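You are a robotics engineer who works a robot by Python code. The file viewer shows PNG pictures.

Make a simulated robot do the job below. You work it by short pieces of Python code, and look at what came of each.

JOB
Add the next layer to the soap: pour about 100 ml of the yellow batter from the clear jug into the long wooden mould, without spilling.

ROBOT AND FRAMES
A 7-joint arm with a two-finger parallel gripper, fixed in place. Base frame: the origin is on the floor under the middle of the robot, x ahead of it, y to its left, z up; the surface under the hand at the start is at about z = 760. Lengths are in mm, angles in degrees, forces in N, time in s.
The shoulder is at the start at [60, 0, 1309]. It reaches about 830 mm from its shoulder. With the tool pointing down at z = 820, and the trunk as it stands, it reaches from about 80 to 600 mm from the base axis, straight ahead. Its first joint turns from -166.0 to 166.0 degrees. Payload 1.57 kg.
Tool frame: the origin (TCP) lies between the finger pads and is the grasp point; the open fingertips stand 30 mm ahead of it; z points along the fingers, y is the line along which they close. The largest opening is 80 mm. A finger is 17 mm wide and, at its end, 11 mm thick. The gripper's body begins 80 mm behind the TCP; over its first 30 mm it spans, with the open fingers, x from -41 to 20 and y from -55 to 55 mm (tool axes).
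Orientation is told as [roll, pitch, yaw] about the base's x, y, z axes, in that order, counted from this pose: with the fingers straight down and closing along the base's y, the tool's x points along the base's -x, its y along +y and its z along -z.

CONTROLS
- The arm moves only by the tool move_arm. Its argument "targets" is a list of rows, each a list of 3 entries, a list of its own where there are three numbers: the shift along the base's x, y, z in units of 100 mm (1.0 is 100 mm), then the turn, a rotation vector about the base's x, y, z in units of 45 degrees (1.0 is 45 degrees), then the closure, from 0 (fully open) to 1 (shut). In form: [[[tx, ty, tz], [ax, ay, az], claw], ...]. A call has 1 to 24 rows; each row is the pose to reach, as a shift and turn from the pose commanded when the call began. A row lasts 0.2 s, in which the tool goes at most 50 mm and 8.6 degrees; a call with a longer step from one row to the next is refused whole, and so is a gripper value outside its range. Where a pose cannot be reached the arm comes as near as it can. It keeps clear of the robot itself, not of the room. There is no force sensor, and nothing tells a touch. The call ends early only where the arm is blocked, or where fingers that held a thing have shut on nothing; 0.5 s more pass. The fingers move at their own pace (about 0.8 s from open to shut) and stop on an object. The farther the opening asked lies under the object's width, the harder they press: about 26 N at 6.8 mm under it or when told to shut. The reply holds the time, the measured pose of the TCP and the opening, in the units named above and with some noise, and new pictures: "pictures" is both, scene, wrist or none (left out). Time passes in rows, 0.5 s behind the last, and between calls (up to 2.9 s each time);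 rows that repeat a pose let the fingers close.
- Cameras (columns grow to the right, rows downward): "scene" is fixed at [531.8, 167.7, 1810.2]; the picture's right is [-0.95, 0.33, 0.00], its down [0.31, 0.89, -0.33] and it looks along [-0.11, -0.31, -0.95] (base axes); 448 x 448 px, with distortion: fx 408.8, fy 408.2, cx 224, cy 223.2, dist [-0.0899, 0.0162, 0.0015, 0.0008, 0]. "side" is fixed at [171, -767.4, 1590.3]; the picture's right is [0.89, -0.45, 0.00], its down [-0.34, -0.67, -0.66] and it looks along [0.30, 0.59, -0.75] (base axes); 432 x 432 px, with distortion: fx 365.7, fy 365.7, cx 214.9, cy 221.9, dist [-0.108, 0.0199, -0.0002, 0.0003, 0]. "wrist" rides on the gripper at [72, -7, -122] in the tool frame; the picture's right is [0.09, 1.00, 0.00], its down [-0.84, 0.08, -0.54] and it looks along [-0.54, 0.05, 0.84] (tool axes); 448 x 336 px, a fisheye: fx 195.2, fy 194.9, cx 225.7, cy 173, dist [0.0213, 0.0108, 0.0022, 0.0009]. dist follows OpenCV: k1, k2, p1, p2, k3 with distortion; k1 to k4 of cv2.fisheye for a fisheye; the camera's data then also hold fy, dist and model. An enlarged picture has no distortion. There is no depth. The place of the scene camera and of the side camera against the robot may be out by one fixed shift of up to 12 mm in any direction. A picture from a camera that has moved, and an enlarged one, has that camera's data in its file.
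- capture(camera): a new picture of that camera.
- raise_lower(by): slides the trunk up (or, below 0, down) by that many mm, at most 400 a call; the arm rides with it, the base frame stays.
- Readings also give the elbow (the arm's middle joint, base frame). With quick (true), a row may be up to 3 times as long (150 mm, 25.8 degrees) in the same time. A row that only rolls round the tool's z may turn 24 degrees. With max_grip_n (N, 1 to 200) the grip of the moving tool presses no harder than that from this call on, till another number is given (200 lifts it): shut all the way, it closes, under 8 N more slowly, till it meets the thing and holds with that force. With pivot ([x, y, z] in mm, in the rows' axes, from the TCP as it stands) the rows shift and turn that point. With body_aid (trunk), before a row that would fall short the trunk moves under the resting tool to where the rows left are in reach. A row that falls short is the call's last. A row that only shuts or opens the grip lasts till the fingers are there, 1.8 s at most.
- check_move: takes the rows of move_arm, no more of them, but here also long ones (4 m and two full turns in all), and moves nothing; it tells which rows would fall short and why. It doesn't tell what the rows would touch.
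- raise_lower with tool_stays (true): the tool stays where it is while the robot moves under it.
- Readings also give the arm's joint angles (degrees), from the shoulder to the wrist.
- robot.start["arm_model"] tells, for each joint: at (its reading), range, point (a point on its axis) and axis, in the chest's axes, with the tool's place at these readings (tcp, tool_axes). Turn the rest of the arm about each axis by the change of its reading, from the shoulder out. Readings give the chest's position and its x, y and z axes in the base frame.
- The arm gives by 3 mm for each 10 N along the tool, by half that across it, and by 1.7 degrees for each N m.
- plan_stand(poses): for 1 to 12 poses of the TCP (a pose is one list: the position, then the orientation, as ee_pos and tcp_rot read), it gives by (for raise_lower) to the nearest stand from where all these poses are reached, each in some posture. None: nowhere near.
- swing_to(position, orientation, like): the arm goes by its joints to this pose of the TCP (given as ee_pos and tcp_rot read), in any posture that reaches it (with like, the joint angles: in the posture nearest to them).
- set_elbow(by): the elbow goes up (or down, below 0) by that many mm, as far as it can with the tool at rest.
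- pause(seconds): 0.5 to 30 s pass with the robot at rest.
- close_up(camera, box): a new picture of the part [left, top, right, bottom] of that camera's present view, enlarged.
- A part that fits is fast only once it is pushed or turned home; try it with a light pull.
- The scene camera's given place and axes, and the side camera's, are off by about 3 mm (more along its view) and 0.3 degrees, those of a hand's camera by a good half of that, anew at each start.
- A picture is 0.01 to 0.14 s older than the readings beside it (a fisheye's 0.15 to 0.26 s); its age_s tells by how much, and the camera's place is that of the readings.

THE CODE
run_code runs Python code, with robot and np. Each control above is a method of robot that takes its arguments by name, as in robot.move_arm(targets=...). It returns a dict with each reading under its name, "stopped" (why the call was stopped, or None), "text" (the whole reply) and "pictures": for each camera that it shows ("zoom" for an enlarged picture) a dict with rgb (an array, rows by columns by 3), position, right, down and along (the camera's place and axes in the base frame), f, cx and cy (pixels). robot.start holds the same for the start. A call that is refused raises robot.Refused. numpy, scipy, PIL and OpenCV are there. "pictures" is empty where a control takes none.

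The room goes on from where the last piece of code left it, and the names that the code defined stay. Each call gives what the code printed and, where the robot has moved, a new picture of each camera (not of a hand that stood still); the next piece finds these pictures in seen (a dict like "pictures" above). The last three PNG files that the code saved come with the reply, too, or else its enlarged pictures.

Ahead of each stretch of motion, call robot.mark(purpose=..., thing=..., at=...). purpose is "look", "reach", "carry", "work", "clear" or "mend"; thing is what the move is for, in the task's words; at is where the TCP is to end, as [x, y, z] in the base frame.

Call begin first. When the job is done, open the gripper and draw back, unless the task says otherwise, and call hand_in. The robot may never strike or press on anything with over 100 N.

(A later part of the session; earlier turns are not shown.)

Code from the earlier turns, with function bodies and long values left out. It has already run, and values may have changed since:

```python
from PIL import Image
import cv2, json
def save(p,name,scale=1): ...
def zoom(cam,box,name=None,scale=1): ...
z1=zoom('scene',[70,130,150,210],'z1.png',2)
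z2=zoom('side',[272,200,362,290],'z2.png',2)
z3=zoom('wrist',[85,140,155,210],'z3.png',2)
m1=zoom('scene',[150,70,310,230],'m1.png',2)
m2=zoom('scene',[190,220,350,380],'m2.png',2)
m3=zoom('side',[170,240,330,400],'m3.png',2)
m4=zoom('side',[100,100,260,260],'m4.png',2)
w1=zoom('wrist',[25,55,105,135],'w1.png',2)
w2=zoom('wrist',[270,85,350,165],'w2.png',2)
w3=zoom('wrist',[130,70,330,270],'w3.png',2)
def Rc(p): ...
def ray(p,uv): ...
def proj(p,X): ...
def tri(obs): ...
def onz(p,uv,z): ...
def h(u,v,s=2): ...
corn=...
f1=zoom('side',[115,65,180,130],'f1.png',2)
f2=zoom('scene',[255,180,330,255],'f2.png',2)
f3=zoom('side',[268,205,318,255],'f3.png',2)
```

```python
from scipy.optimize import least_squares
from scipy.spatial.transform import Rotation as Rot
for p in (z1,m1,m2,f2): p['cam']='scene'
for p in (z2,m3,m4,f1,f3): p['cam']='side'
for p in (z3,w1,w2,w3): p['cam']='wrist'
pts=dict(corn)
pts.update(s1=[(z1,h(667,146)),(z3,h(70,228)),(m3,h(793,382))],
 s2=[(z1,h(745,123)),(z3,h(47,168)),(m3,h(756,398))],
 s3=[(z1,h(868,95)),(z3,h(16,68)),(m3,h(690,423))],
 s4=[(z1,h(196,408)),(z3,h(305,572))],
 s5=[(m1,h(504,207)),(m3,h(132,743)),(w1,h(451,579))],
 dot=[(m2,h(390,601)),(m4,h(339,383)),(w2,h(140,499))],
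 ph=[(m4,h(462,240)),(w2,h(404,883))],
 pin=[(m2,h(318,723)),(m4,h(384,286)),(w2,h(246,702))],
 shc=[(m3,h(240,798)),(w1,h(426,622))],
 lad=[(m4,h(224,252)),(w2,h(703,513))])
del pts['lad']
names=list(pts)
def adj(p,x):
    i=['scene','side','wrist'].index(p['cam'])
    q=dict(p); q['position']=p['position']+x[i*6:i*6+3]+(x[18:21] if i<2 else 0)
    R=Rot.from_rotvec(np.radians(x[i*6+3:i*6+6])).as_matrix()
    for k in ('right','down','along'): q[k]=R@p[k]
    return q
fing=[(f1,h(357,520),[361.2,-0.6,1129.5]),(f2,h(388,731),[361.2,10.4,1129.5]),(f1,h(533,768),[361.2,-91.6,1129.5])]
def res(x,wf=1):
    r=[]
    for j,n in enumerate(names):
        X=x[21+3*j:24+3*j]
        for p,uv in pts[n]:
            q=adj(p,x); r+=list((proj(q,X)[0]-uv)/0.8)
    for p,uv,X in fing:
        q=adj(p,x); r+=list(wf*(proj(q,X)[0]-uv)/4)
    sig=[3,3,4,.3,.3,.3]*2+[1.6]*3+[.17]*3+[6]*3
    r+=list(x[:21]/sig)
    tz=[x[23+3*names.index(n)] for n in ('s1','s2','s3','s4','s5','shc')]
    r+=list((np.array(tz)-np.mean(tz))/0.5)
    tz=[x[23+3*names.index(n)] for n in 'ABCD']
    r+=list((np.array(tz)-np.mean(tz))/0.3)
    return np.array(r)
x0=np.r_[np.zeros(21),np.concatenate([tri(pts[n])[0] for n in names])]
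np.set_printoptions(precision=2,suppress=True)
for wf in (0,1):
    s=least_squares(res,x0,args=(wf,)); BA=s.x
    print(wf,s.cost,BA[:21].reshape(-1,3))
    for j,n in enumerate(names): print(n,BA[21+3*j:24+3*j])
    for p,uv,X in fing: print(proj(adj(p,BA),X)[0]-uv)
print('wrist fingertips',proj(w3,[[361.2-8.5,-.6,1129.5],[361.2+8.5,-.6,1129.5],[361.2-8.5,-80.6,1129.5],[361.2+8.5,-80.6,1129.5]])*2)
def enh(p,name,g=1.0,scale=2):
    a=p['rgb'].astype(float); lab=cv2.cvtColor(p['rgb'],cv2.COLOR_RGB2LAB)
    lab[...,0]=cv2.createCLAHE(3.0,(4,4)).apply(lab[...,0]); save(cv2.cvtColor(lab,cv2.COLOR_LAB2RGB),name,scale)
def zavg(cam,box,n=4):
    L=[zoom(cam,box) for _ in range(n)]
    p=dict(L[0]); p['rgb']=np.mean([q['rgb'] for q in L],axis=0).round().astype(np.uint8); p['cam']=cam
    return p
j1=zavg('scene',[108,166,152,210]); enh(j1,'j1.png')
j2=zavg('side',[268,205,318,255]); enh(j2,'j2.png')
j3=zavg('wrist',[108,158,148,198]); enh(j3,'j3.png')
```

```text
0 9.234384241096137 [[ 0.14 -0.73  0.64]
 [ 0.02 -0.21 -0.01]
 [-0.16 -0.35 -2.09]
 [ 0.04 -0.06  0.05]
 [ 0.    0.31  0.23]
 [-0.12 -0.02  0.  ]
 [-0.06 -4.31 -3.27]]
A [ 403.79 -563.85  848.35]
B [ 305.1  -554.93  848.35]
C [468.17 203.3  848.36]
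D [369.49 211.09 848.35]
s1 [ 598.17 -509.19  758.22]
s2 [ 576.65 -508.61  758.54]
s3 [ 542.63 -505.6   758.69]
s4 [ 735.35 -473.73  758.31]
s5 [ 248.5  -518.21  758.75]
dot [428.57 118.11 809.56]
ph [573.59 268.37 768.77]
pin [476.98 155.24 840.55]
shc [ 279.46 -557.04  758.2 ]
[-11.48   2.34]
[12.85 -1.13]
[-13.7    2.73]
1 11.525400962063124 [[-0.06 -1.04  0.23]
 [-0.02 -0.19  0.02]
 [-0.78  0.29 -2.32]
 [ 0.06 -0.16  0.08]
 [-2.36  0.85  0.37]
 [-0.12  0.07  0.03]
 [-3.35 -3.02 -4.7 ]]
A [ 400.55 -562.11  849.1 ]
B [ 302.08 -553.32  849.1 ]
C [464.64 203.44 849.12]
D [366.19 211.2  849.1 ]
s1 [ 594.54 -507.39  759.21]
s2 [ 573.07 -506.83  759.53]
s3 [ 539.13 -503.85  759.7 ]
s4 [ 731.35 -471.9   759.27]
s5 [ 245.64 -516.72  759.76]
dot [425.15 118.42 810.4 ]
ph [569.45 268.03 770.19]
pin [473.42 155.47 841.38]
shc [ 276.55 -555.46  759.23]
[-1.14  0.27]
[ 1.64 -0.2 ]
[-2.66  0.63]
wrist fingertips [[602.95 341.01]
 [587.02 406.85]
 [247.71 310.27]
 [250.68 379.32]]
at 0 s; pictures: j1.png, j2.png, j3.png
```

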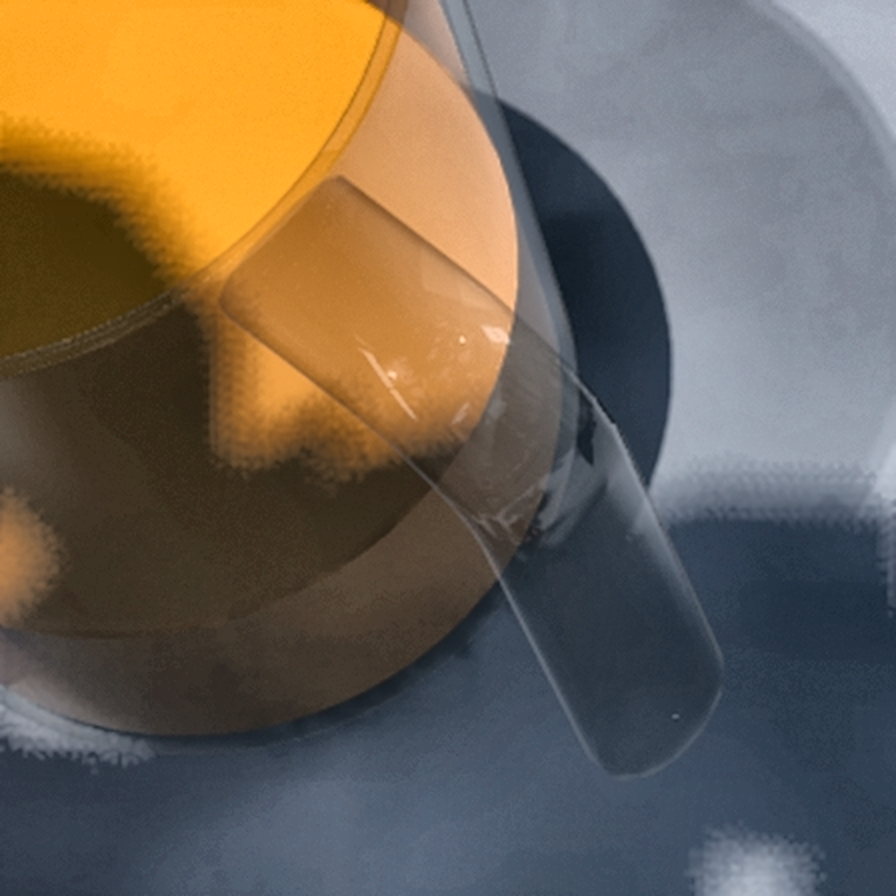

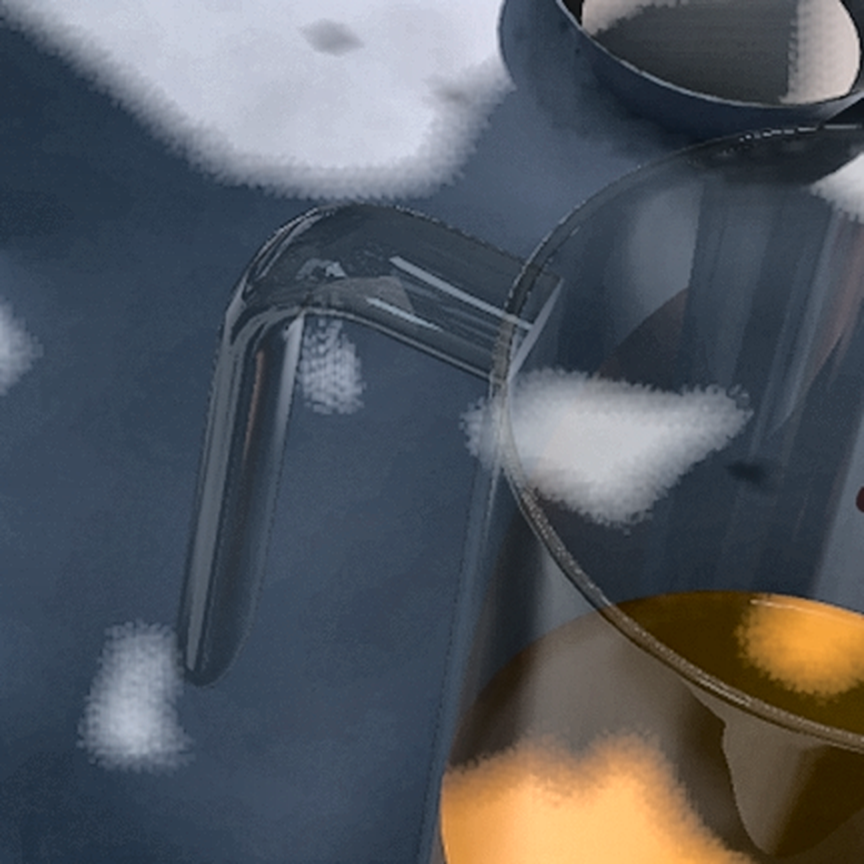

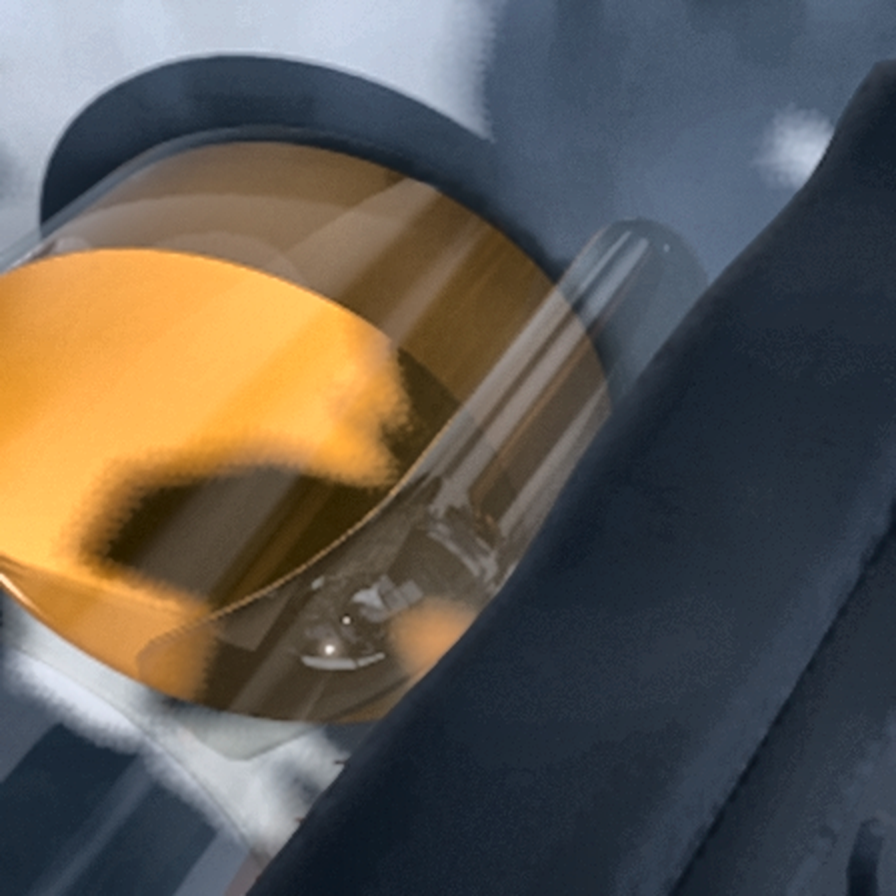

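```python
from scipy.ndimage import map_coordinates, gaussian_filter
Z1=adj(zavg('scene',[70,130,150,210]),BA);Z2=adj(zavg('side',[272,200,362,290]),BA);Z3=adj(zavg('wrist',[85,140,155,210]),BA)
J1,J2,J3=[adj(p,BA) for p in (j1,j2,j3)]
H=lambda L:[h(*a) for a in L]
surf=[(Z1,H([(303,585),(320,510),(370,442),(440,396),(520,381),(600,394),(660,430),(700,485),(713,545),(370,715)])),
(Z2,H([(203,490),(222,555),(280,620),(350,656),(420,667),(490,655),(545,615),(570,550),(375,376),(300,384)])),
(Z3,H([(293,455),(320,397),(405,369),(500,391),(330,540),(400,600),(490,626)]))]
bot=[(Z1,H([(530,805),(620,790),(690,742),(440,778)])),(Z2,H([(230,665),(300,720),(390,740),(460,722)])),(J3,H([(260,141),(400,172),(520,250),(590,340)]))]
rim=[(Z1,H([(150,490),(200,560),(280,606),(370,616),(450,600),(540,560),(620,480),(655,390),(645,300),(600,220),(520,168)])),
(Z2,H([(238,265),(255,340),(310,405),(400,452),(480,465),(250,205),(300,150),(380,124),(450,123),(520,138)])),(J3,H([(230,607),(330,550),(400,487)]))]
def fitc(obs,x0):
    def r(x): return np.concatenate([np.linalg.norm(np.atleast_2d(onz(p,uv,x[2]))[:,:2]-x[:2],axis=1)-x[3] for p,uv in obs])
    s=least_squares(r,x0,loss='soft_l1',f_scale=0.3); return s.x,np.std(s.fun)
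def circ(c,n=180):
    t=np.linspace(0,2*np.pi,n,endpoint=False); return np.c_[c[0]+c[3]*np.cos(t),c[1]+c[3]*np.sin(t),np.full(n,c[2])]
cs,e=fitc(surf,[640,-350,795,50]);print(cs,e)
cb,e=fitc(bot,[640,-350,765,50]);print(cb,e)
cr,e=fitc(rim,[640,-350,900,55]);print(cr,e)
print('spout',tri([(Z1,h(172,202)),(Z2,h(733,395)),(Z3,h(58,740))]),tri([(Z1,h(172,202)),(Z2,h(733,395))]))
print('handle root',tri([(J1,h(280,243)),(J2,h(532,325))]))
print('handle end',tri([(J1,h(668,735)),(J2,h(222,645)),(J3,h(652,250))]))
def refine(p,P,w=2.5,thr=6,closed=True):
    uv=proj(p,P); t=np.roll(uv,-1,0)-np.roll(uv,1,0); n=np.c_[t[:,1],-t[:,0]]; n/=np.linalg.norm(n,axis=1)[:,None]
    s=np.arange(-w-.5,w+.51,0.1); im=p['rgb'].astype(float); out=[]
    for a,b in zip(uv,n):
        q=a+s[:,None]*b
        if q.min()<0 or q[:,0].max()>im.shape[1]-1 or q[:,1].max()>im.shape[0]-1: continue
        v=np.stack([map_coordinates(im[...,k],[q[:,1],q[:,0]],order=1) for k in range(3)],1)
        g=np.linalg.norm(v[10:]-v[:-10],axis=1); i=g.argmax()
        if g[i]>thr and 3<i<len(g)-4:
            lo,hi=max(0,i-10),min(len(g),i+11); ww=np.clip(g[lo:hi]-0.5*g[i],0,None)
            out.append(a+b*(s[5:-5][lo:hi]@ww/ww.sum()))
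    return np.array(out)
for it in range(2):
    cs,e=fitc([(p,refine(p,circ(cs))) for p in (Z1,Z2,Z3,J1,J2,J3)],cs);print('surf',cs,e)
    cb,e=fitc([(p,refine(p,circ(cb))) for p in (Z1,Z2,Z3,J1,J3)],cb);print('bot',cb,e)
print('vol',np.pi*(cs[2]-cb[2])*(cs[3]**2+cb[3]**2+cs[3]*cb[3])/3/1000)
def overlay(p,Ps,name,scale=2,en=False):
    rgb=p['rgb']
    if en:
        lab=cv2.cvtColor(rgb,cv2.COLOR_RGB2LAB);lab[...,0]=cv2.createCLAHE(3.0,(4,4)).apply(lab[...,0]);rgb=cv2.cvtColor(lab,cv2.COLOR_LAB2RGB)
    im=cv2.resize(rgb,None,fx=scale,fy=scale,interpolation=cv2.INTER_CUBIC)
    cols=[(255,0,0),(0,255,0),(0,255,255),(255,0,255),(255,255,0),(255,255,255)]
    for i,P in enumerate(Ps):
        for u in proj(p,P):
            u=(u+.5)*scale-.5
            if np.abs(u).max()<5000: cv2.circle(im,(int(round(u[0])),int(round(u[1]))),1,cols[i%6],-1)
    Image.fromarray(im).save(name)
for p,n in ((Z1,'a.png'),(Z2,'b.png'),(Z3,'c.png')): overlay(p,[circ(cs,60),circ(cb,60),circ(cr,60)],n,en=True)
```

```text
[ 659.11 -376.5   804.95   50.81] 0.47308771285590706
[ 658.65 -376.08  764.42   48.14] 0.7713687582657403
[ 659.29 -375.89  904.56   59.47] 16.210606202885682
spout (array([ 691.74, -440.77,  903.05]), [np.float64(6.026739773659868), np.float64(7.436426826527281), np.float64(12.27200188180676)]) (array([ 697.13, -436.51,  906.09]), [np.float64(0.5642143941549638), np.float64(0.5642143941548398)])
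handle root (array([ 629.59, -328.47,  894.44]), [np.float64(0.10308098656129529), np.float64(0.10308098656113938)])
handle end (array([ 610.1 , -297.93,  793.04]), [np.float64(1.8188851149565632), np.float64(1.9236495440718444), np.float64(2.1813442940658883)])
surf [ 659.37 -376.39  804.81   50.98] 0.3206515524651906
bot [ 659.23 -376.4   764.01   48.28] 0.4427211287131636
surf [ 659.4  -376.38  804.78   51.  ] 0.330597942103231
bot [ 659.41 -376.51  763.87   48.36] 0.40277099109228953
vol 317.298707773675
at 0 s; pictures: a.png, b.png, c.png
```

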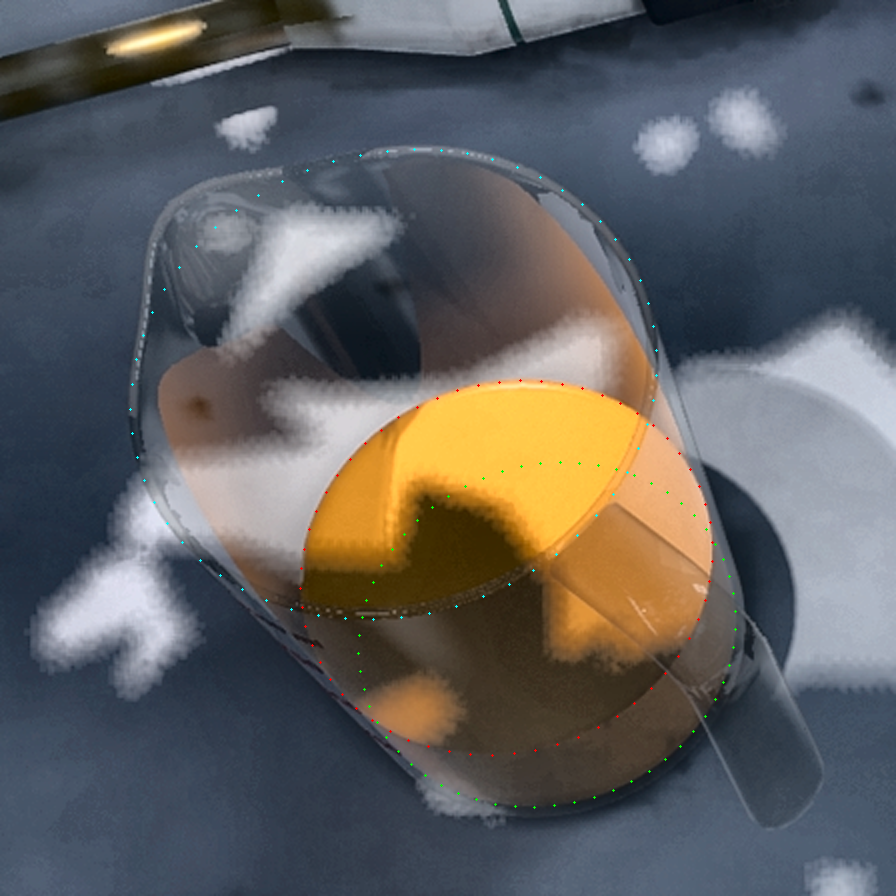

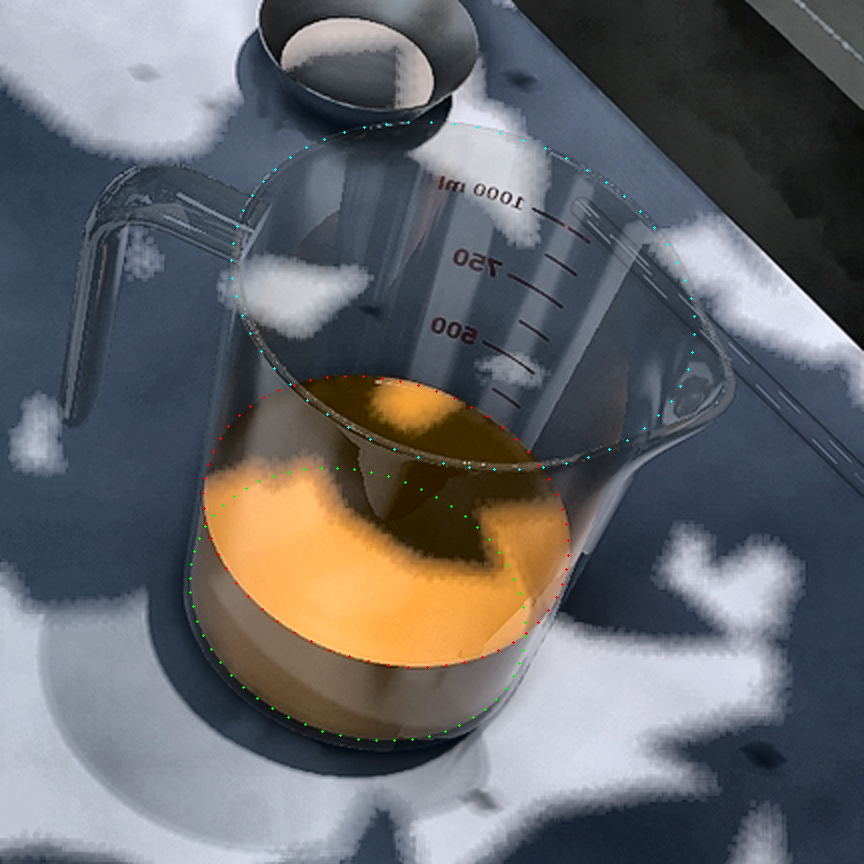

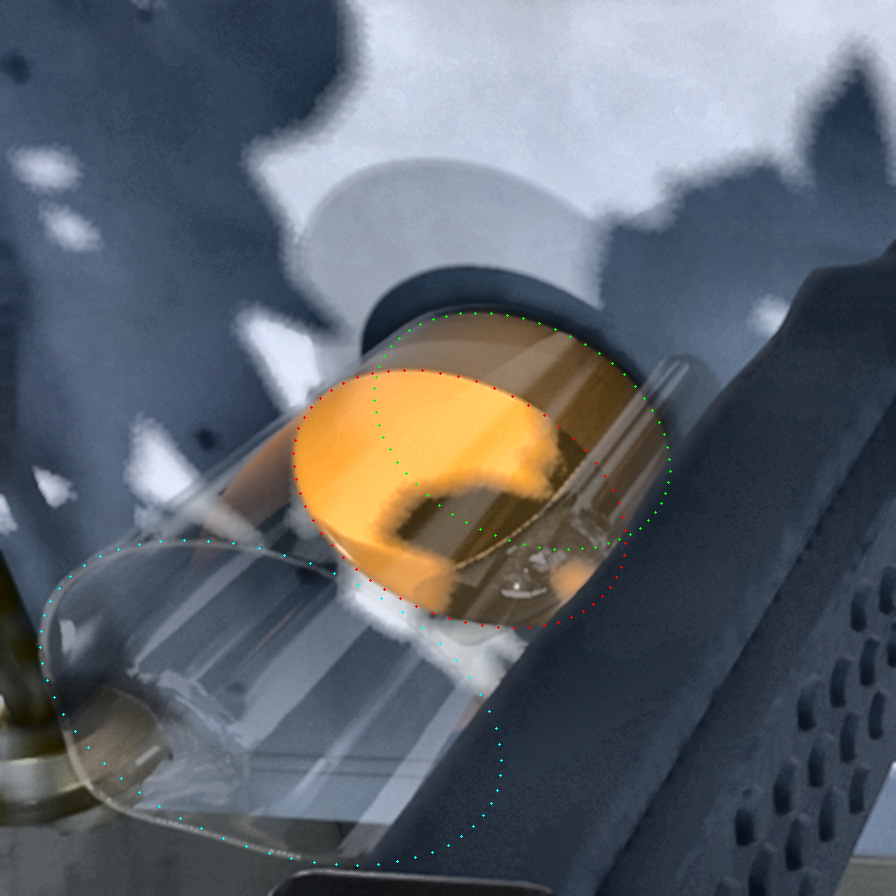

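```python
JC=np.array([659.4,-376.4]); cr,e=fitc(rim[:2],cr); print(cr,e)
def rin(z): return 48.35+(z-763.9)*0.0648
from scipy.optimize import brentq
def oncone(p,uv,far=True,off=2.0):
    d=ray(p,uv);o=p['position']; ts=np.arange(700,1400,0.05); X=o+ts[:,None]*d
    f=np.linalg.norm(X[:,:2]-JC,axis=1)-rin(X[:,2])-off; i=np.where(f<0)[0]; return X[i[-1] if far else i[0]]
def vol(z): return np.pi*(z-763.9)*(rin(z)**2+48.35**2+48.35*rin(z))/3000
for v,uv in ((375,(495,389)),(500,(484,341)),(625,(520,320)),(750,(509,274)),(875,(546,255)),(1000,(532,209))):
    X=oncone(Z2,h(*uv)); print(v,X,vol(X[2]))
def jl(X,a=121.9):
    u=np.array([np.cos(np.radians(a)),np.sin(np.radians(a))]); v=np.array([-u[1],u[0]]); X=np.atleast_2d(X)
    return np.c_[(X[:,:2]-JC)@u,(X[:,:2]-JC)@v,X[:,2]]
def jw(L,a=121.9):
    u=np.array([np.cos(np.radians(a)),np.sin(np.radians(a))]); v=np.array([-u[1],u[0]]); L=np.atleast_2d(L)
    return np.c_[JC+L[:,:1]*u+L[:,1:2]*v,L[:,2]]
print(jl(onz(J1,H([(222,310),(340,176),(400,453),(510,311),(440,490),(560,358)]),894.4)))
# vertical bar silhouettes: each line gives a plane
def plane(p,a,b):
    n=np.cross(ray(p,h(*a)),ray(p,h(*b))); n/=np.linalg.norm(n); return n,n@p['position']
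sil=[(J1,(500,580),(590,752)),(J1,(625,445),(712,640)),(J2,(216,370),(180,650)),(J2,(300,350),(260,600)),(J3,(590,240),(447,425))]
a=np.radians(121.9);u=np.array([np.cos(a),np.sin(a),0]);v=np.array([-u[1],u[0],0])
for p,A_,B_ in sil:
    n,c=plane(p,A_,B_); c0=c-n@np.r_[JC,835]; k=np.hypot(n@u,n@v)
    print('n_u,n_v,n_z',np.array([n@u,n@v,n[2]])/k,'tilt',np.degrees(n[2]/k),'c',c0/k)
```

```text
[ 659.32 -376.21  905.03   59.39] 0.6126492917904526
375 [ 709.91 -358.53  814.03] 393.4244269507099
500 [ 707.67 -350.97  828.91] 520.2613841296851
625 [ 711.46 -357.26  843.07] 645.3065105180909
750 [ 709.23 -350.11  856.83] 771.0670346519339
875 [ 713.1  -356.7   869.82] 893.5558389866835
1000 [ 710.56 -349.03  882.63] 1018.097833912343
[[ 57.07 -11.08 894.4 ]
 [ 55.77  11.18 894.4 ]
 [ 87.23 -11.24 894.4 ]
 [ 84.62  11.06 894.4 ]
 [ 94.41 -11.74 894.4 ]
 [ 93.71  10.31 894.4 ]]
n_u,n_v,n_z [-0.37 -0.93  0.01] tilt 0.5681358274915539 c -24.998179482896337
n_u,n_v,n_z [-0.43 -0.9   0.02] tilt 1.038691988192004 c -51.299741234719804
n_u,n_v,n_z [ 0.95  0.33 -0.05] tilt -2.9778239495848204 c 95.06547418139324
n_u,n_v,n_z [ 0.96  0.3  -0.04] tilt -2.35705737475778 c 84.16857084914287
n_u,n_v,n_z [-0.34  0.94  0.02] tilt 1.3906565062226606 c -21.720714388438186
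at 0 s; pictures: none, as the robot has not moved
```

```python
R0=np.diag([-1.,1,-1])
def Rt(rpy): return Rot.from_euler('xyz',rpy,degrees=True).as_matrix()@R0
def rpy(R): return Rot.from_matrix(R@R0).as_euler('xyz',degrees=True)
ZT=759.5
# jug frame: origin base centre, x toward spout, z up
def Rj(yaw,th): return Rot.from_euler('xyz',[0,th,yaw],degrees=True).as_matrix()
YAW0=-58.1; AL=15
G_j=np.array([-94.3,0,850-ZT]); LIP=np.array([70.5,0,905-ZT])
gpos=np.r_[JC,ZT]+Rj(YAW0,0)@G_j; grot=[0,-AL,YAW0]; print(gpos)
Mc0=np.array([351.3,-557.7]);Mc1=np.array([415.4,207.3]); 
def mx(y): return Mc0[0]+(y-Mc0[1])*(Mc1[0]-Mc0[0])/(Mc1[1]-Mc0[1])
YAW1=-94.8
def tcp_from_lip(lip,yaw,th): return np.array(lip)+Rj(yaw,th)@(G_j-LIP),[0,th-AL,yaw]
def vplane(n,c,zb=764.5-ZT):
    # volume of the cone under plane n.X=c (jug frame)
    z=np.arange(zb+.05,905-ZT,.1); r=rin(z+ZT); k=max(np.hypot(n[0],n[1]),1e-6)
    d=np.clip((c-n[2]*z)/k/r,-1,1); return (r*r*(np.pi-np.arccos(d)+d*np.sqrt(1-d*d))).sum()*.1/1000
for th in range(60,90,2):
    n=np.array([-np.sin(np.radians(th)),0,np.cos(np.radians(th))])
    print(th,[round(vplane(n,n@np.array([r,0,z-ZT]))) for r,z in ((57.5,905),(69,905),(55.5,875))],'base edge vs lip',round(n@(np.array([50.3,0,0])-LIP)))
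poses=[list(gpos)+grot,list(gpos+[-30,40,130])+grot]
for y in (-280,-150,0):
    for th in (60,80):
        p,r=tcp_from_lip([mx(y),y,900],YAW1,th); poses.append(list(p)+r)
poses=[[float(a) for a in p] for p in poses]
print(robot.plan_stand(poses=poses)['text'])
for p in poses: print(np.array(p),robot.plan_stand(poses=[p])['text'])
AM=robot.start['arm_model']
def fk(q,chest):
    R=np.eye(3);t=np.zeros(3);P=[]
    for i in range(7):
        a=np.array(AM['axis'][i]);a/=np.linalg.norm(a);p=np.array(AM['point'][i]); P.append(R@p+t+chest)
        Ri=Rot.from_rotvec(a*np.radians(q[i]-AM['at'][i])).as_matrix()
        t=R@(p-Ri@p)+t;R=R@Ri
    return R@AM['tcp']+t+chest,R@np.array(AM['tool_axes']).T,P
def ik(p,R,q0,chest):
    rg=np.array(AM['range'])
    def r(q):
        a,b,_=fk(q,chest); return np.r_[a-p,Rot.from_matrix(b@R.T).as_rotvec()*300,(q-q0)*0.02]
    s=least_squares(r,np.clip(q0,rg[:,0]+.1,rg[:,1]-.1),bounds=(rg[:,0],rg[:,1])); return s.x,np.linalg.norm(s.fun[:6])
from scipy.spatial.transform import Slerp
def simpath(q,chest,plist):
    p0,Ra,_=fk(q,chest)
    for P in plist:
        p1=np.array(P[:3]);Rb=Rt(P[3:]); sl=Slerp([0,1],Rot.from_matrix([Ra,Rb]));em=0
        for t in np.linspace(0,1,9)[1:]:
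            q,e=ik(p0+(p1-p0)*t,sl(t).as_matrix(),q,chest);em=max(em,e)
        print(np.round(P),'q',np.round(q),'err',round(em,1),'elbow',np.round(fk(q,chest)[2][3])); p0,Ra=p1,Rb
    return q
for dz in (-130,-170):
    simpath(np.array(AM['at']),np.array([0,0,1309+dz]),poses)
```

```text
[ 609.57 -296.34  850.  ]
60 [382, 255, 219] base edge vs lip -55
62 [339, 216, 193] base edge vs lip -50
64 [298, 179, 169] base edge vs lip -46
66 [259, 145, 146] base edge vs lip -41
68 [222, 114, 125] base edge vs lip -36
70 [187, 86, 105] base edge vs lip -31
72 [153, 61, 86] base edge vs lip -26
74 [123, 39, 68] base edge vs lip -21
76 [94, 22, 52] base edge vs lip -16
78 [68, 9, 38] base edge vs lip -10
80 [45, 2, 25] base edge vs lip -5
82 [26, 0, 14] base edge vs lip 0
84 [10, 0, 6] base edge vs lip 5
86 [0, 0, 0] base edge vs lip 10
88 [0, 0, 0] base edge vs lip 15
by: None
[ 609.57 -296.34  850.      0.    -15.    -58.1 ] by: None
[ 579.57 -256.34  980.      0.    -15.    -58.1 ] by: -100.0
[ 385.45 -150.42 1015.22    0.     45.    -94.8 ] by: 0.0
[ 381.5  -197.51 1052.75    0.     65.    -94.8 ] by: -100.0
[ 396.34  -20.42 1015.22    0.     45.    -94.8 ] by: 0.0
[ 392.39  -67.51 1052.75    0.     65.    -94.8 ] by: 0.0
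[ 408.91  129.58 1015.22    0.     45.    -94.8 ] by: 0.0
[ 404.96   82.49 1052.75    0.     65.    -94.8 ] by: 0.0
[ 610. -296.  850.    0.  -15.  -58.] q [ 45.  81. -98.  39.  78. -69.  56.] err 0.0 elbow [ 289. -189. 1129.]
[ 580. -256.  980.    0.  -15.  -58.] q [ 57.  95. -94.  68.  82. -83.  70.] err 0.0 elbow [ 249. -234. 1203.]
[ 385. -150. 1015.    0.   45.  -95.] q [ 93.  78. -80.  98. 124. -92. 103.] err 0.0 elbow [  75. -296. 1123.]
[ 381. -198. 1053.    0.   65.  -95.] q [  90.   74.  -76.   78.  138. -104.   95.] err 0.0 elbow [  87. -291. 1105.]
[ 396.  -20. 1015.    0.   45.  -95.] q [ 86.  78. -83. 116. 120. -76. 122.] err 0.0 elbow [ 109. -292. 1120.]
[ 392.  -68. 1053.    0.   65.  -95.] q [ 91.  69. -78. 104. 134. -85. 110.] err 0.0 elbow [  83. -283. 1077.]
[ 409.  130. 1015.    0.   45.  -95.] q [ 67.  82. -87. 124. 109. -58. 146.] err 0.0 elbow [ 206. -261. 1139.]
[ 405.   82. 1053.    0.   65.  -95.] q [ 80.  67. -82. 120. 123. -64. 127.] err 0.0 elbow [ 138. -268. 1066.]
[ 610. -296.  850.    0.  -15.  -58.] q [ 47.  85. -97.  44.  79. -73.  58.] err 0.0 elbow [ 284. -200. 1111.]
[ 580. -256.  980.    0.  -15.  -58.] q [ 57.  99. -92.  67.  85. -86.  69.] err 0.0 elbow [ 249. -231. 1183.]
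[ 385. -150. 1015.    0.   45.  -95.] q [ 92.  82. -77.  98. 128. -94. 106.] err 0.0 elbow [  79. -299. 1105.]
[ 381. -198. 1053.    0.   65.  -95.] q [  90.   78.  -73.   78.  141. -105.   99.] err 0.0 elbow [  90. -295. 1083.]
[ 396.  -20. 1015.    0.   45.  -95.] q [ 86.  83. -79. 116. 125. -77. 124.] err 0.0 elbow [ 113. -295. 1108.]
[ 392.  -68. 1053.    0.   65.  -95.] q [ 90.  73. -75. 104. 138. -85. 113.] err 0.0 elbow [  88. -289. 1059.]
[ 409.  130. 1015.    0.   45.  -95.] q [ 66.  89. -83. 123. 117. -57. 146.] err 0.0 elbow [ 208. -262. 1138.]
[ 405.   82. 1053.    0.   65.  -95.] q [ 79.  73. -78. 121. 128. -63. 129.] err 0.0 elbow [ 147. -277. 1057.]
at 0 s; pictures: scene, wrist, side
```

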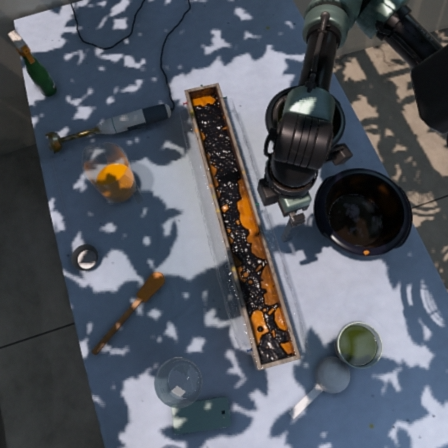

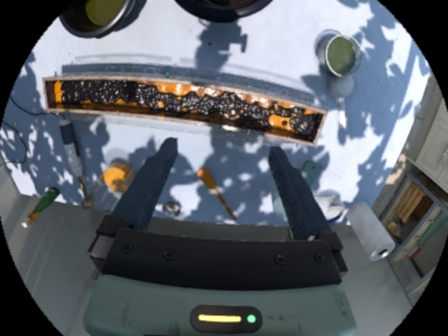

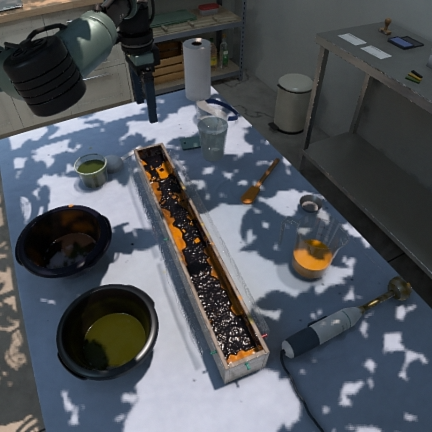

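```python
cur=robot.start
def rowsfor(poses,p0,Ra,claw):
    return [[[float(a) for a in (np.array(P[:3])-p0)/100],[float(a) for a in np.degrees(Rot.from_matrix(Rt(P[3:])@Ra.T).as_rotvec())/45],claw] for P in poses]
for al in (12,15,18,20,22,25,30,40):
    P=[float(a) for a in gpos]+[0,-al,YAW0]
    print(al,robot.plan_stand(poses=[P])['text'],'|',robot.check_move(targets=rowsfor([P],np.array(cur['ee_pos']),Rt(cur['tcp_rot']),0))['text'])
```

```text
12 by: None | would fall short: row 1 (row 1: the arm is stretched; short by 32.0 mm and 4.0 degrees; the last pose is in reach with the trunk moved by -100.0 mm; with body_aid the robot looks for a place from which the rows are in reach)
15 by: None | would fall short: row 1 (row 1: the arm is stretched; short by 24.0 mm and 3.0 degrees; the last pose is in reach with the trunk moved by -100.0 mm; with body_aid the robot looks for a place from which the rows are in reach)
18 by: -200.0 | would fall short: row 1 (row 1: the arm is stretched; short by 15.0 mm and 2.0 degrees; the last pose is in reach with the trunk moved by -50.0 mm; with body_aid the robot looks for a place from which the rows are in reach)
20 by: -200.0 | would fall short: row 1 (row 1: the arm is stretched; short by 9.0 mm and 1.0 degrees; the last pose is in reach with the trunk moved by -50.0 mm; with body_aid the robot looks for a place from which the rows are in reach)
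22 by: -200.0 | would fall short: row 1 (row 1: the arm is stretched; short by 4.0 mm and 1.0 degrees; the last pose is in reach with the trunk moved by -50.0 mm; with body_aid the robot looks for a place from which the rows are in reach)
25 by: -200.0 | every row is in reach
30 by: -200.0 | every row is in reach
40 by: -300.0 | every row is in reach
at 0 s; pictures: scene, wrist, side
```

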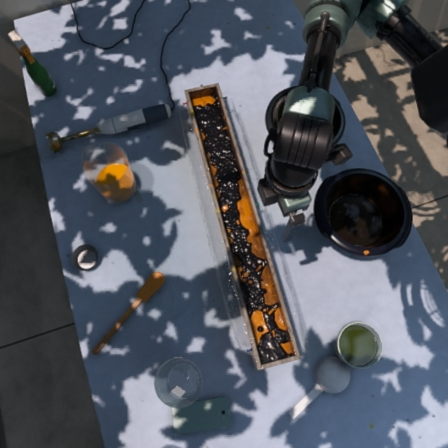

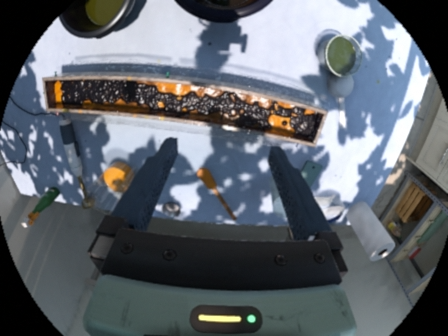

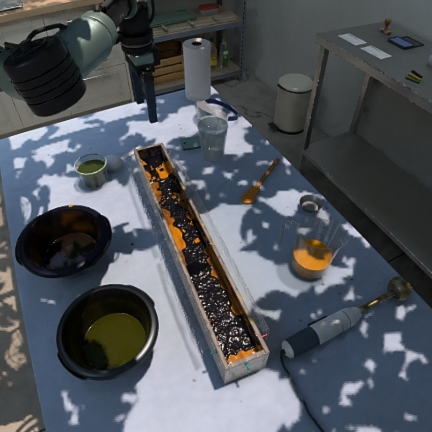

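```python
S=dict(robot.start['pictures']['scene'],cam='scene');S=adj(S,BA)
D=dict(robot.start['pictures']['side'],cam='side');D=adj(D,BA)
print('table edge',onz(S,[h(690,30,2.3),h(850,330,2.3),h(1020,650,2.3)],ZT))
print('bowl rim drop',tri([(S,h(842,580,2.3)),(D,h(162,473,2.3))]))
print('small dish',tri([(S,h(198,593,2.3)),(D,h(714,468,2.3))]))
print('cup',tri([(S,h(411,878,2.3)),(D,h(489,288,2.3))]))
a=zoom('scene',[288,0,448,160],'a.png',2)
print(proj(a,[[60,0,1309],[60,0,1399],[169,-273,1364]])*2)
AL=18; grot=[0,-AL,YAW0]
poses=[list(gpos)+grot,list(gpos+[-30,40,130])+grot]
for y in (-280,-150,0):
    for th in (55,70):
        p,r=tcp_from_lip([mx(y),y,915],YAW1,th); poses.append(list(p)+r)
poses=[[float(a) for a in p] for p in poses]
print(robot.plan_stand(poses=poses)['text'])
b=zavg('side',[315,212,355,252]); enh(b,'b.png'); SP2=adj(b,BA)
b=zavg('scene',[76,136,116,176]); enh(b,'c.png'); SP1=adj(b,BA)
```

```text
table edge [[ -75.94 -810.77  759.5 ]
 [ -70.98 -273.62  759.5 ]
 [ -78.32  167.47  759.5 ]]
bowl rim drop (array([124.66,  36.49, 859.61]), [np.float64(1.423592352177131), np.float64(1.4235923521771032)])
small dish (array([ 789.16, -199.68,  777.88]), [np.float64(0.016517248541465985), np.float64(0.016517248541350178)])
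cup (array([635.21, 169.09, 887.04]), [np.float64(0.6714403845729219), np.float64(0.6714403845729059)])
[[1108.02  739.08]
 [1357.68  528.33]
 [ 376.66  -55.02]]
by: -200.0
at 0 s; pictures: scene, wrist, side, a.png, b.png, c.png
```

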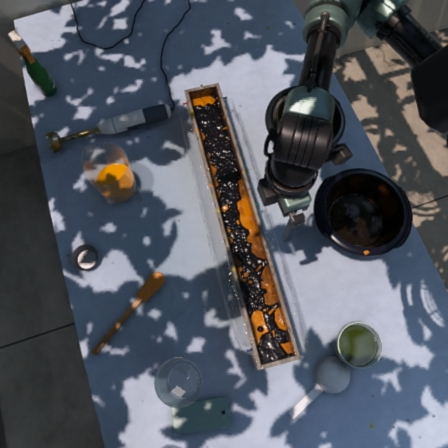

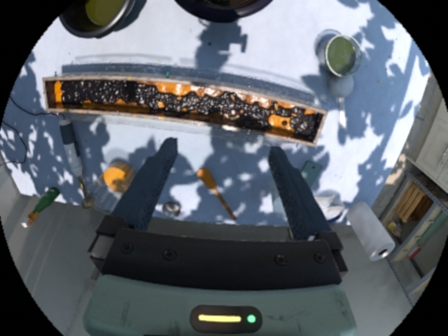

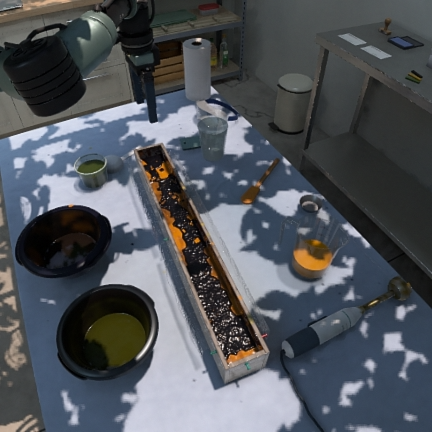

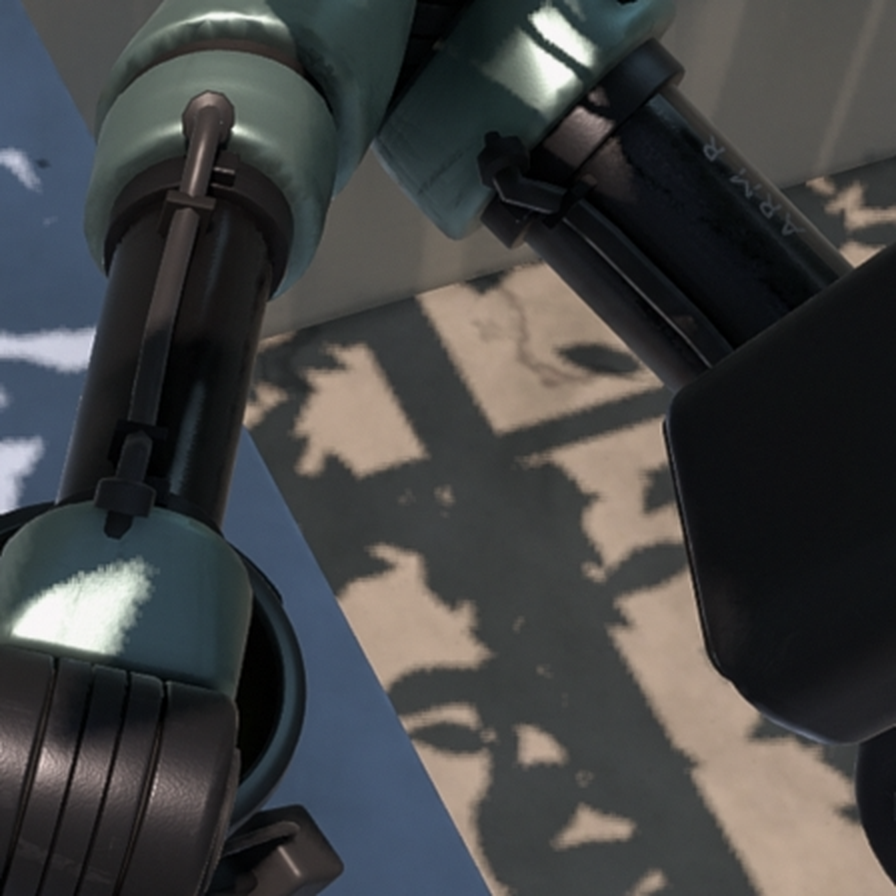

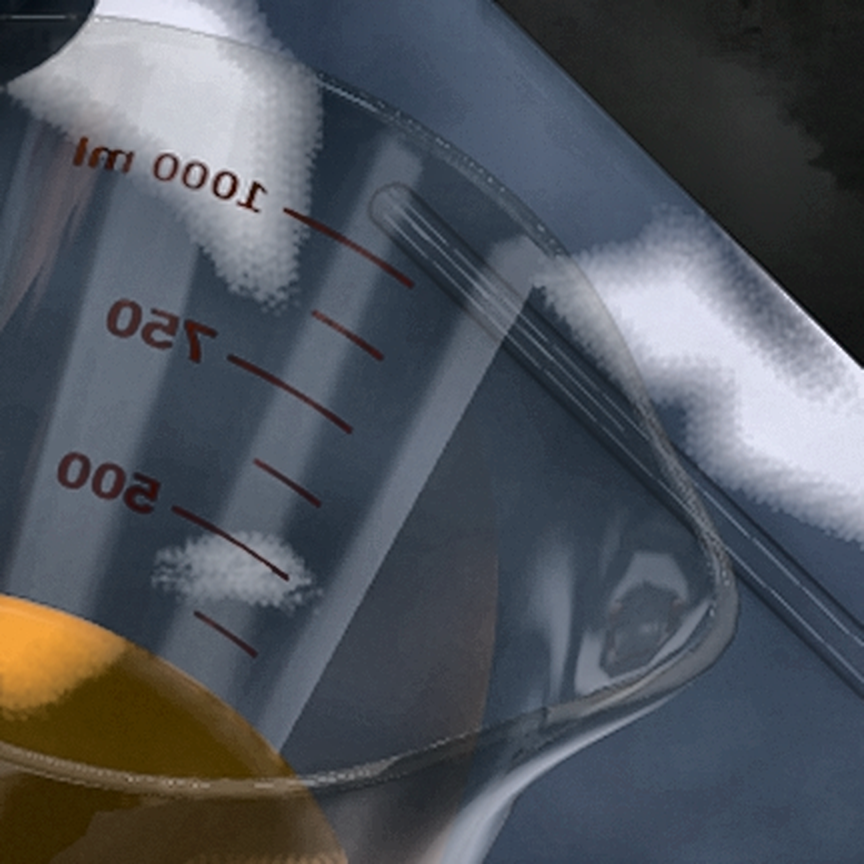

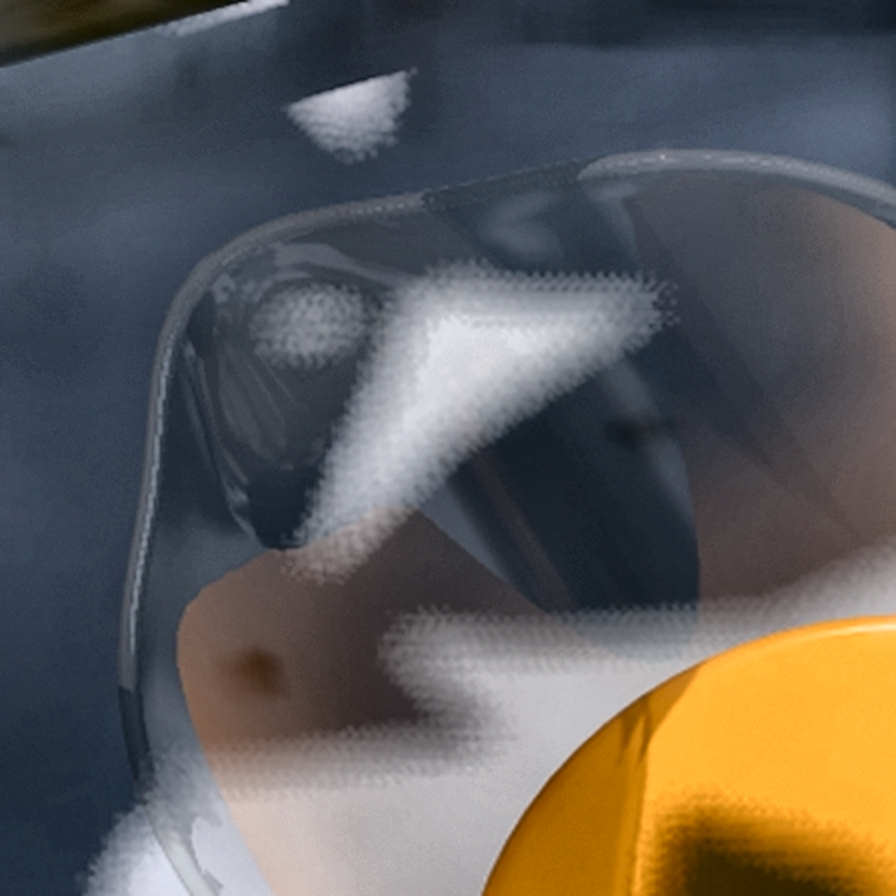

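```python
from scipy.interpolate import CubicSpline, PchipInterpolator
cmd=np.array([361.2,-40.7,1159.5,0,0,0.]); claw=0.0
def show(r): print({k:r[k] for k in ('clock','ee_pos','tcp_rot','grip_width','joint angles','elbow','chest position','stopped') if k in r})
def go(poses,claws=None,check=True,**kw):
    global cmd,claw,cur
    poses=np.array(poses,float)
    if claws is None: claws=[claw]*len(poses)
    rows=rowsfor(poses,cmd[:3],Rt(cmd[3:]),0)
    for r_,c in zip(rows,claws): r_[2]=float(c)
    if check:
        t=robot.check_move(targets=rows)['text']
        if 'every row' not in t: raise Exception(t)
    cur=robot.move_arm(targets=rows,**kw); cmd=poses[-1].copy(); claw=claws[-1]; show(cur)
    if cur['stopped']: print(cur['text']); raise Exception('stopped')
    return cur
def ease(n): 
    t=np.arange(1,n+1)/n; return t*t*(3-2*t)
def bez(ctrl,s):
    from math import comb
    c=np.array(ctrl,float);n=len(c)-1
    return np.array([sum(comb(n,i)*t**i*(1-t)**(n-i)*c[i] for i in range(n+1)) for t in s])
U=np.array([np.cos(np.radians(121.9)),np.sin(np.radians(121.9)),0])
robot.mark(purpose='reach',thing='clear jug of yellow batter (its handle)',at=[float(a) for a in gpos])
cur=robot.raise_lower(by=-180); show(cur)
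cmd[2]-=180; print(cmd)
pre=np.r_[gpos+40*U+[0,0,75],grot]
mid=(cmd+pre)/2; mid[2]=985; mid[3:]=pre[3:]*0.6
s=ease(12)
go(bez([cmd,mid,pre],s),0.3*s)
a=zavg('wrist',[145,90,305,250],2); enh(a,'a.png'); WA=a
print({k:v for k,v in a.items() if k!='rgb'})
def handle_pts():
    L=[]
    for sv in (-11.1,11.1):
        for z in np.arange(792,884,6): L.append([94+(z-835)*0.047,sv,z])
        for u_ in np.arange(57,90,4): L.append([u_,sv,894.4])
    return jw(L)
overlay(a,[handle_pts(),circ(cs,60),circ(cb,60),circ(cr,60)],'b.png',en=True)
```

```text
{'clock': 2.7, 'ee_pos': [361.2, -40.1, 979.8], 'tcp_rot': [0.1, -0.1, -0.1], 'grip_width': 80.0, 'joint angles': [73.7, 100.1, -79.0, 129.0, 104.7, -92.0, 56.6], 'elbow': [173.4, -272.2, 1185.9], 'chest position': [-0.1, 0.4, 1128.4], 'stopped': None}
[361.2 -40.7 979.5   0.    0.    0. ]
{'clock': 5.7, 'ee_pos': [588.1, -261.5, 924.2], 'tcp_rot': [-0.2, -18.0, -57.8], 'grip_width': 55.0, 'joint angles': [56.0, 95.1, -95.4, 67.6, 79.6, -80.9, 70.9], 'elbow': [250.6, -231.3, 1151.3], 'chest position': [0.4, 0.6, 1127.0], 'stopped': None}
{'position': array([ 528.2, -175.6, 1019.2]), 'right': array([ 0.8 ,  0.6 , -0.03]), 'down': array([ 0.4 , -0.49,  0.77]), 'along': array([ 0.45, -0.63, -0.63]), 'f': 486.8, 'cx': 226.0, 'cy': 233.2, 'age_s': 0.207, 'cam': 'wrist'}
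at 6 s; pictures: scene, wrist, side, a.png, b.png
```

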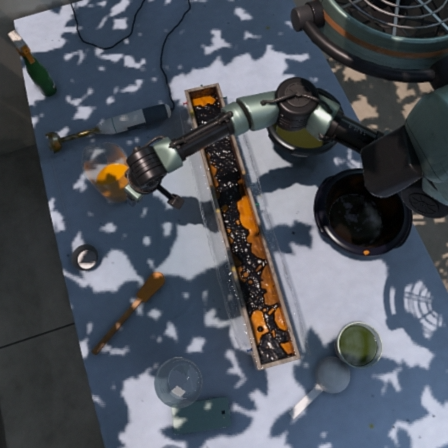

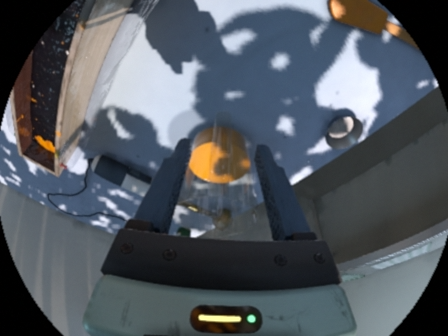

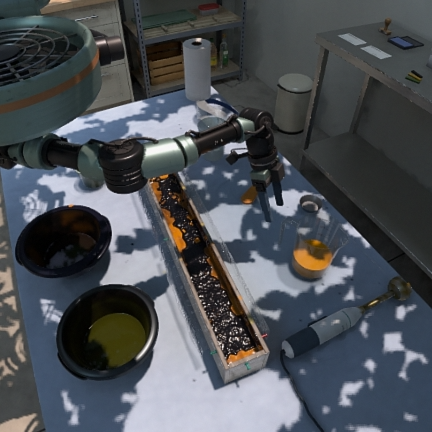

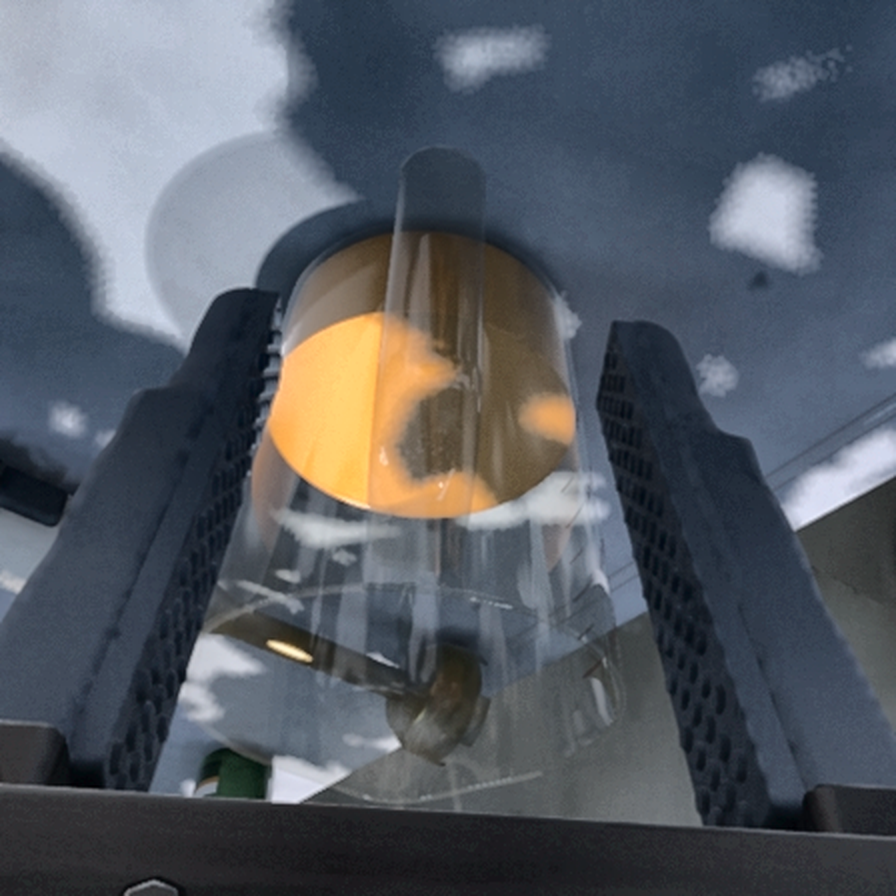

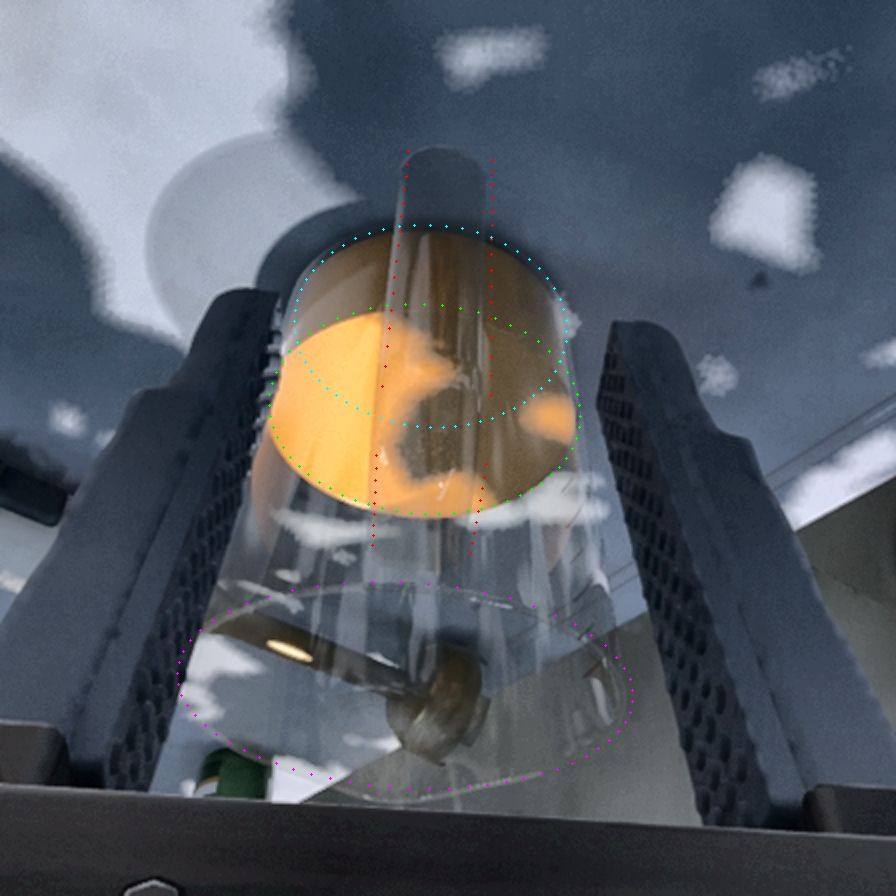

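```python
gp=np.r_[gpos,grot]
go(bez([cmd,gp],ease(6)))
def finger_pts(r):
    R=Rt(r['tcp_rot']);w=r['grip_width']/2;L=[]
    for sy in (-w,w):
        for sx in (-8.5,8.5):
            for z in np.arange(-30,31,5): L.append([sx,sy,z])
    return np.array(L)@R.T+r['ee_pos']
a=adj(zavg('side',[255,185,355,285],2),BA); overlay(a,[handle_pts(),finger_pts(cur)],'a.png',en=True)
b=zavg('wrist',[145,90,305,250],2); overlay(b,[handle_pts(),finger_pts(cur),circ(cs,60),circ(cb,60)],'b.png',en=True); W0=b; cur0=cur
```

```text
{'clock': 7.3, 'ee_pos': [609.8, -294.5, 849.6], 'tcp_rot': [-0.1, -18.0, -57.9], 'grip_width': 55.0, 'joint angles': [49.8, 86.1, -97.0, 50.2, 75.4, -73.3, 61.9], 'elbow': [276.5, -209.0, 1105.3], 'chest position': [0.4, 0.6, 1127.0], 'stopped': None}
at 7 s; pictures: scene, wrist, side, a.png, b.png
```

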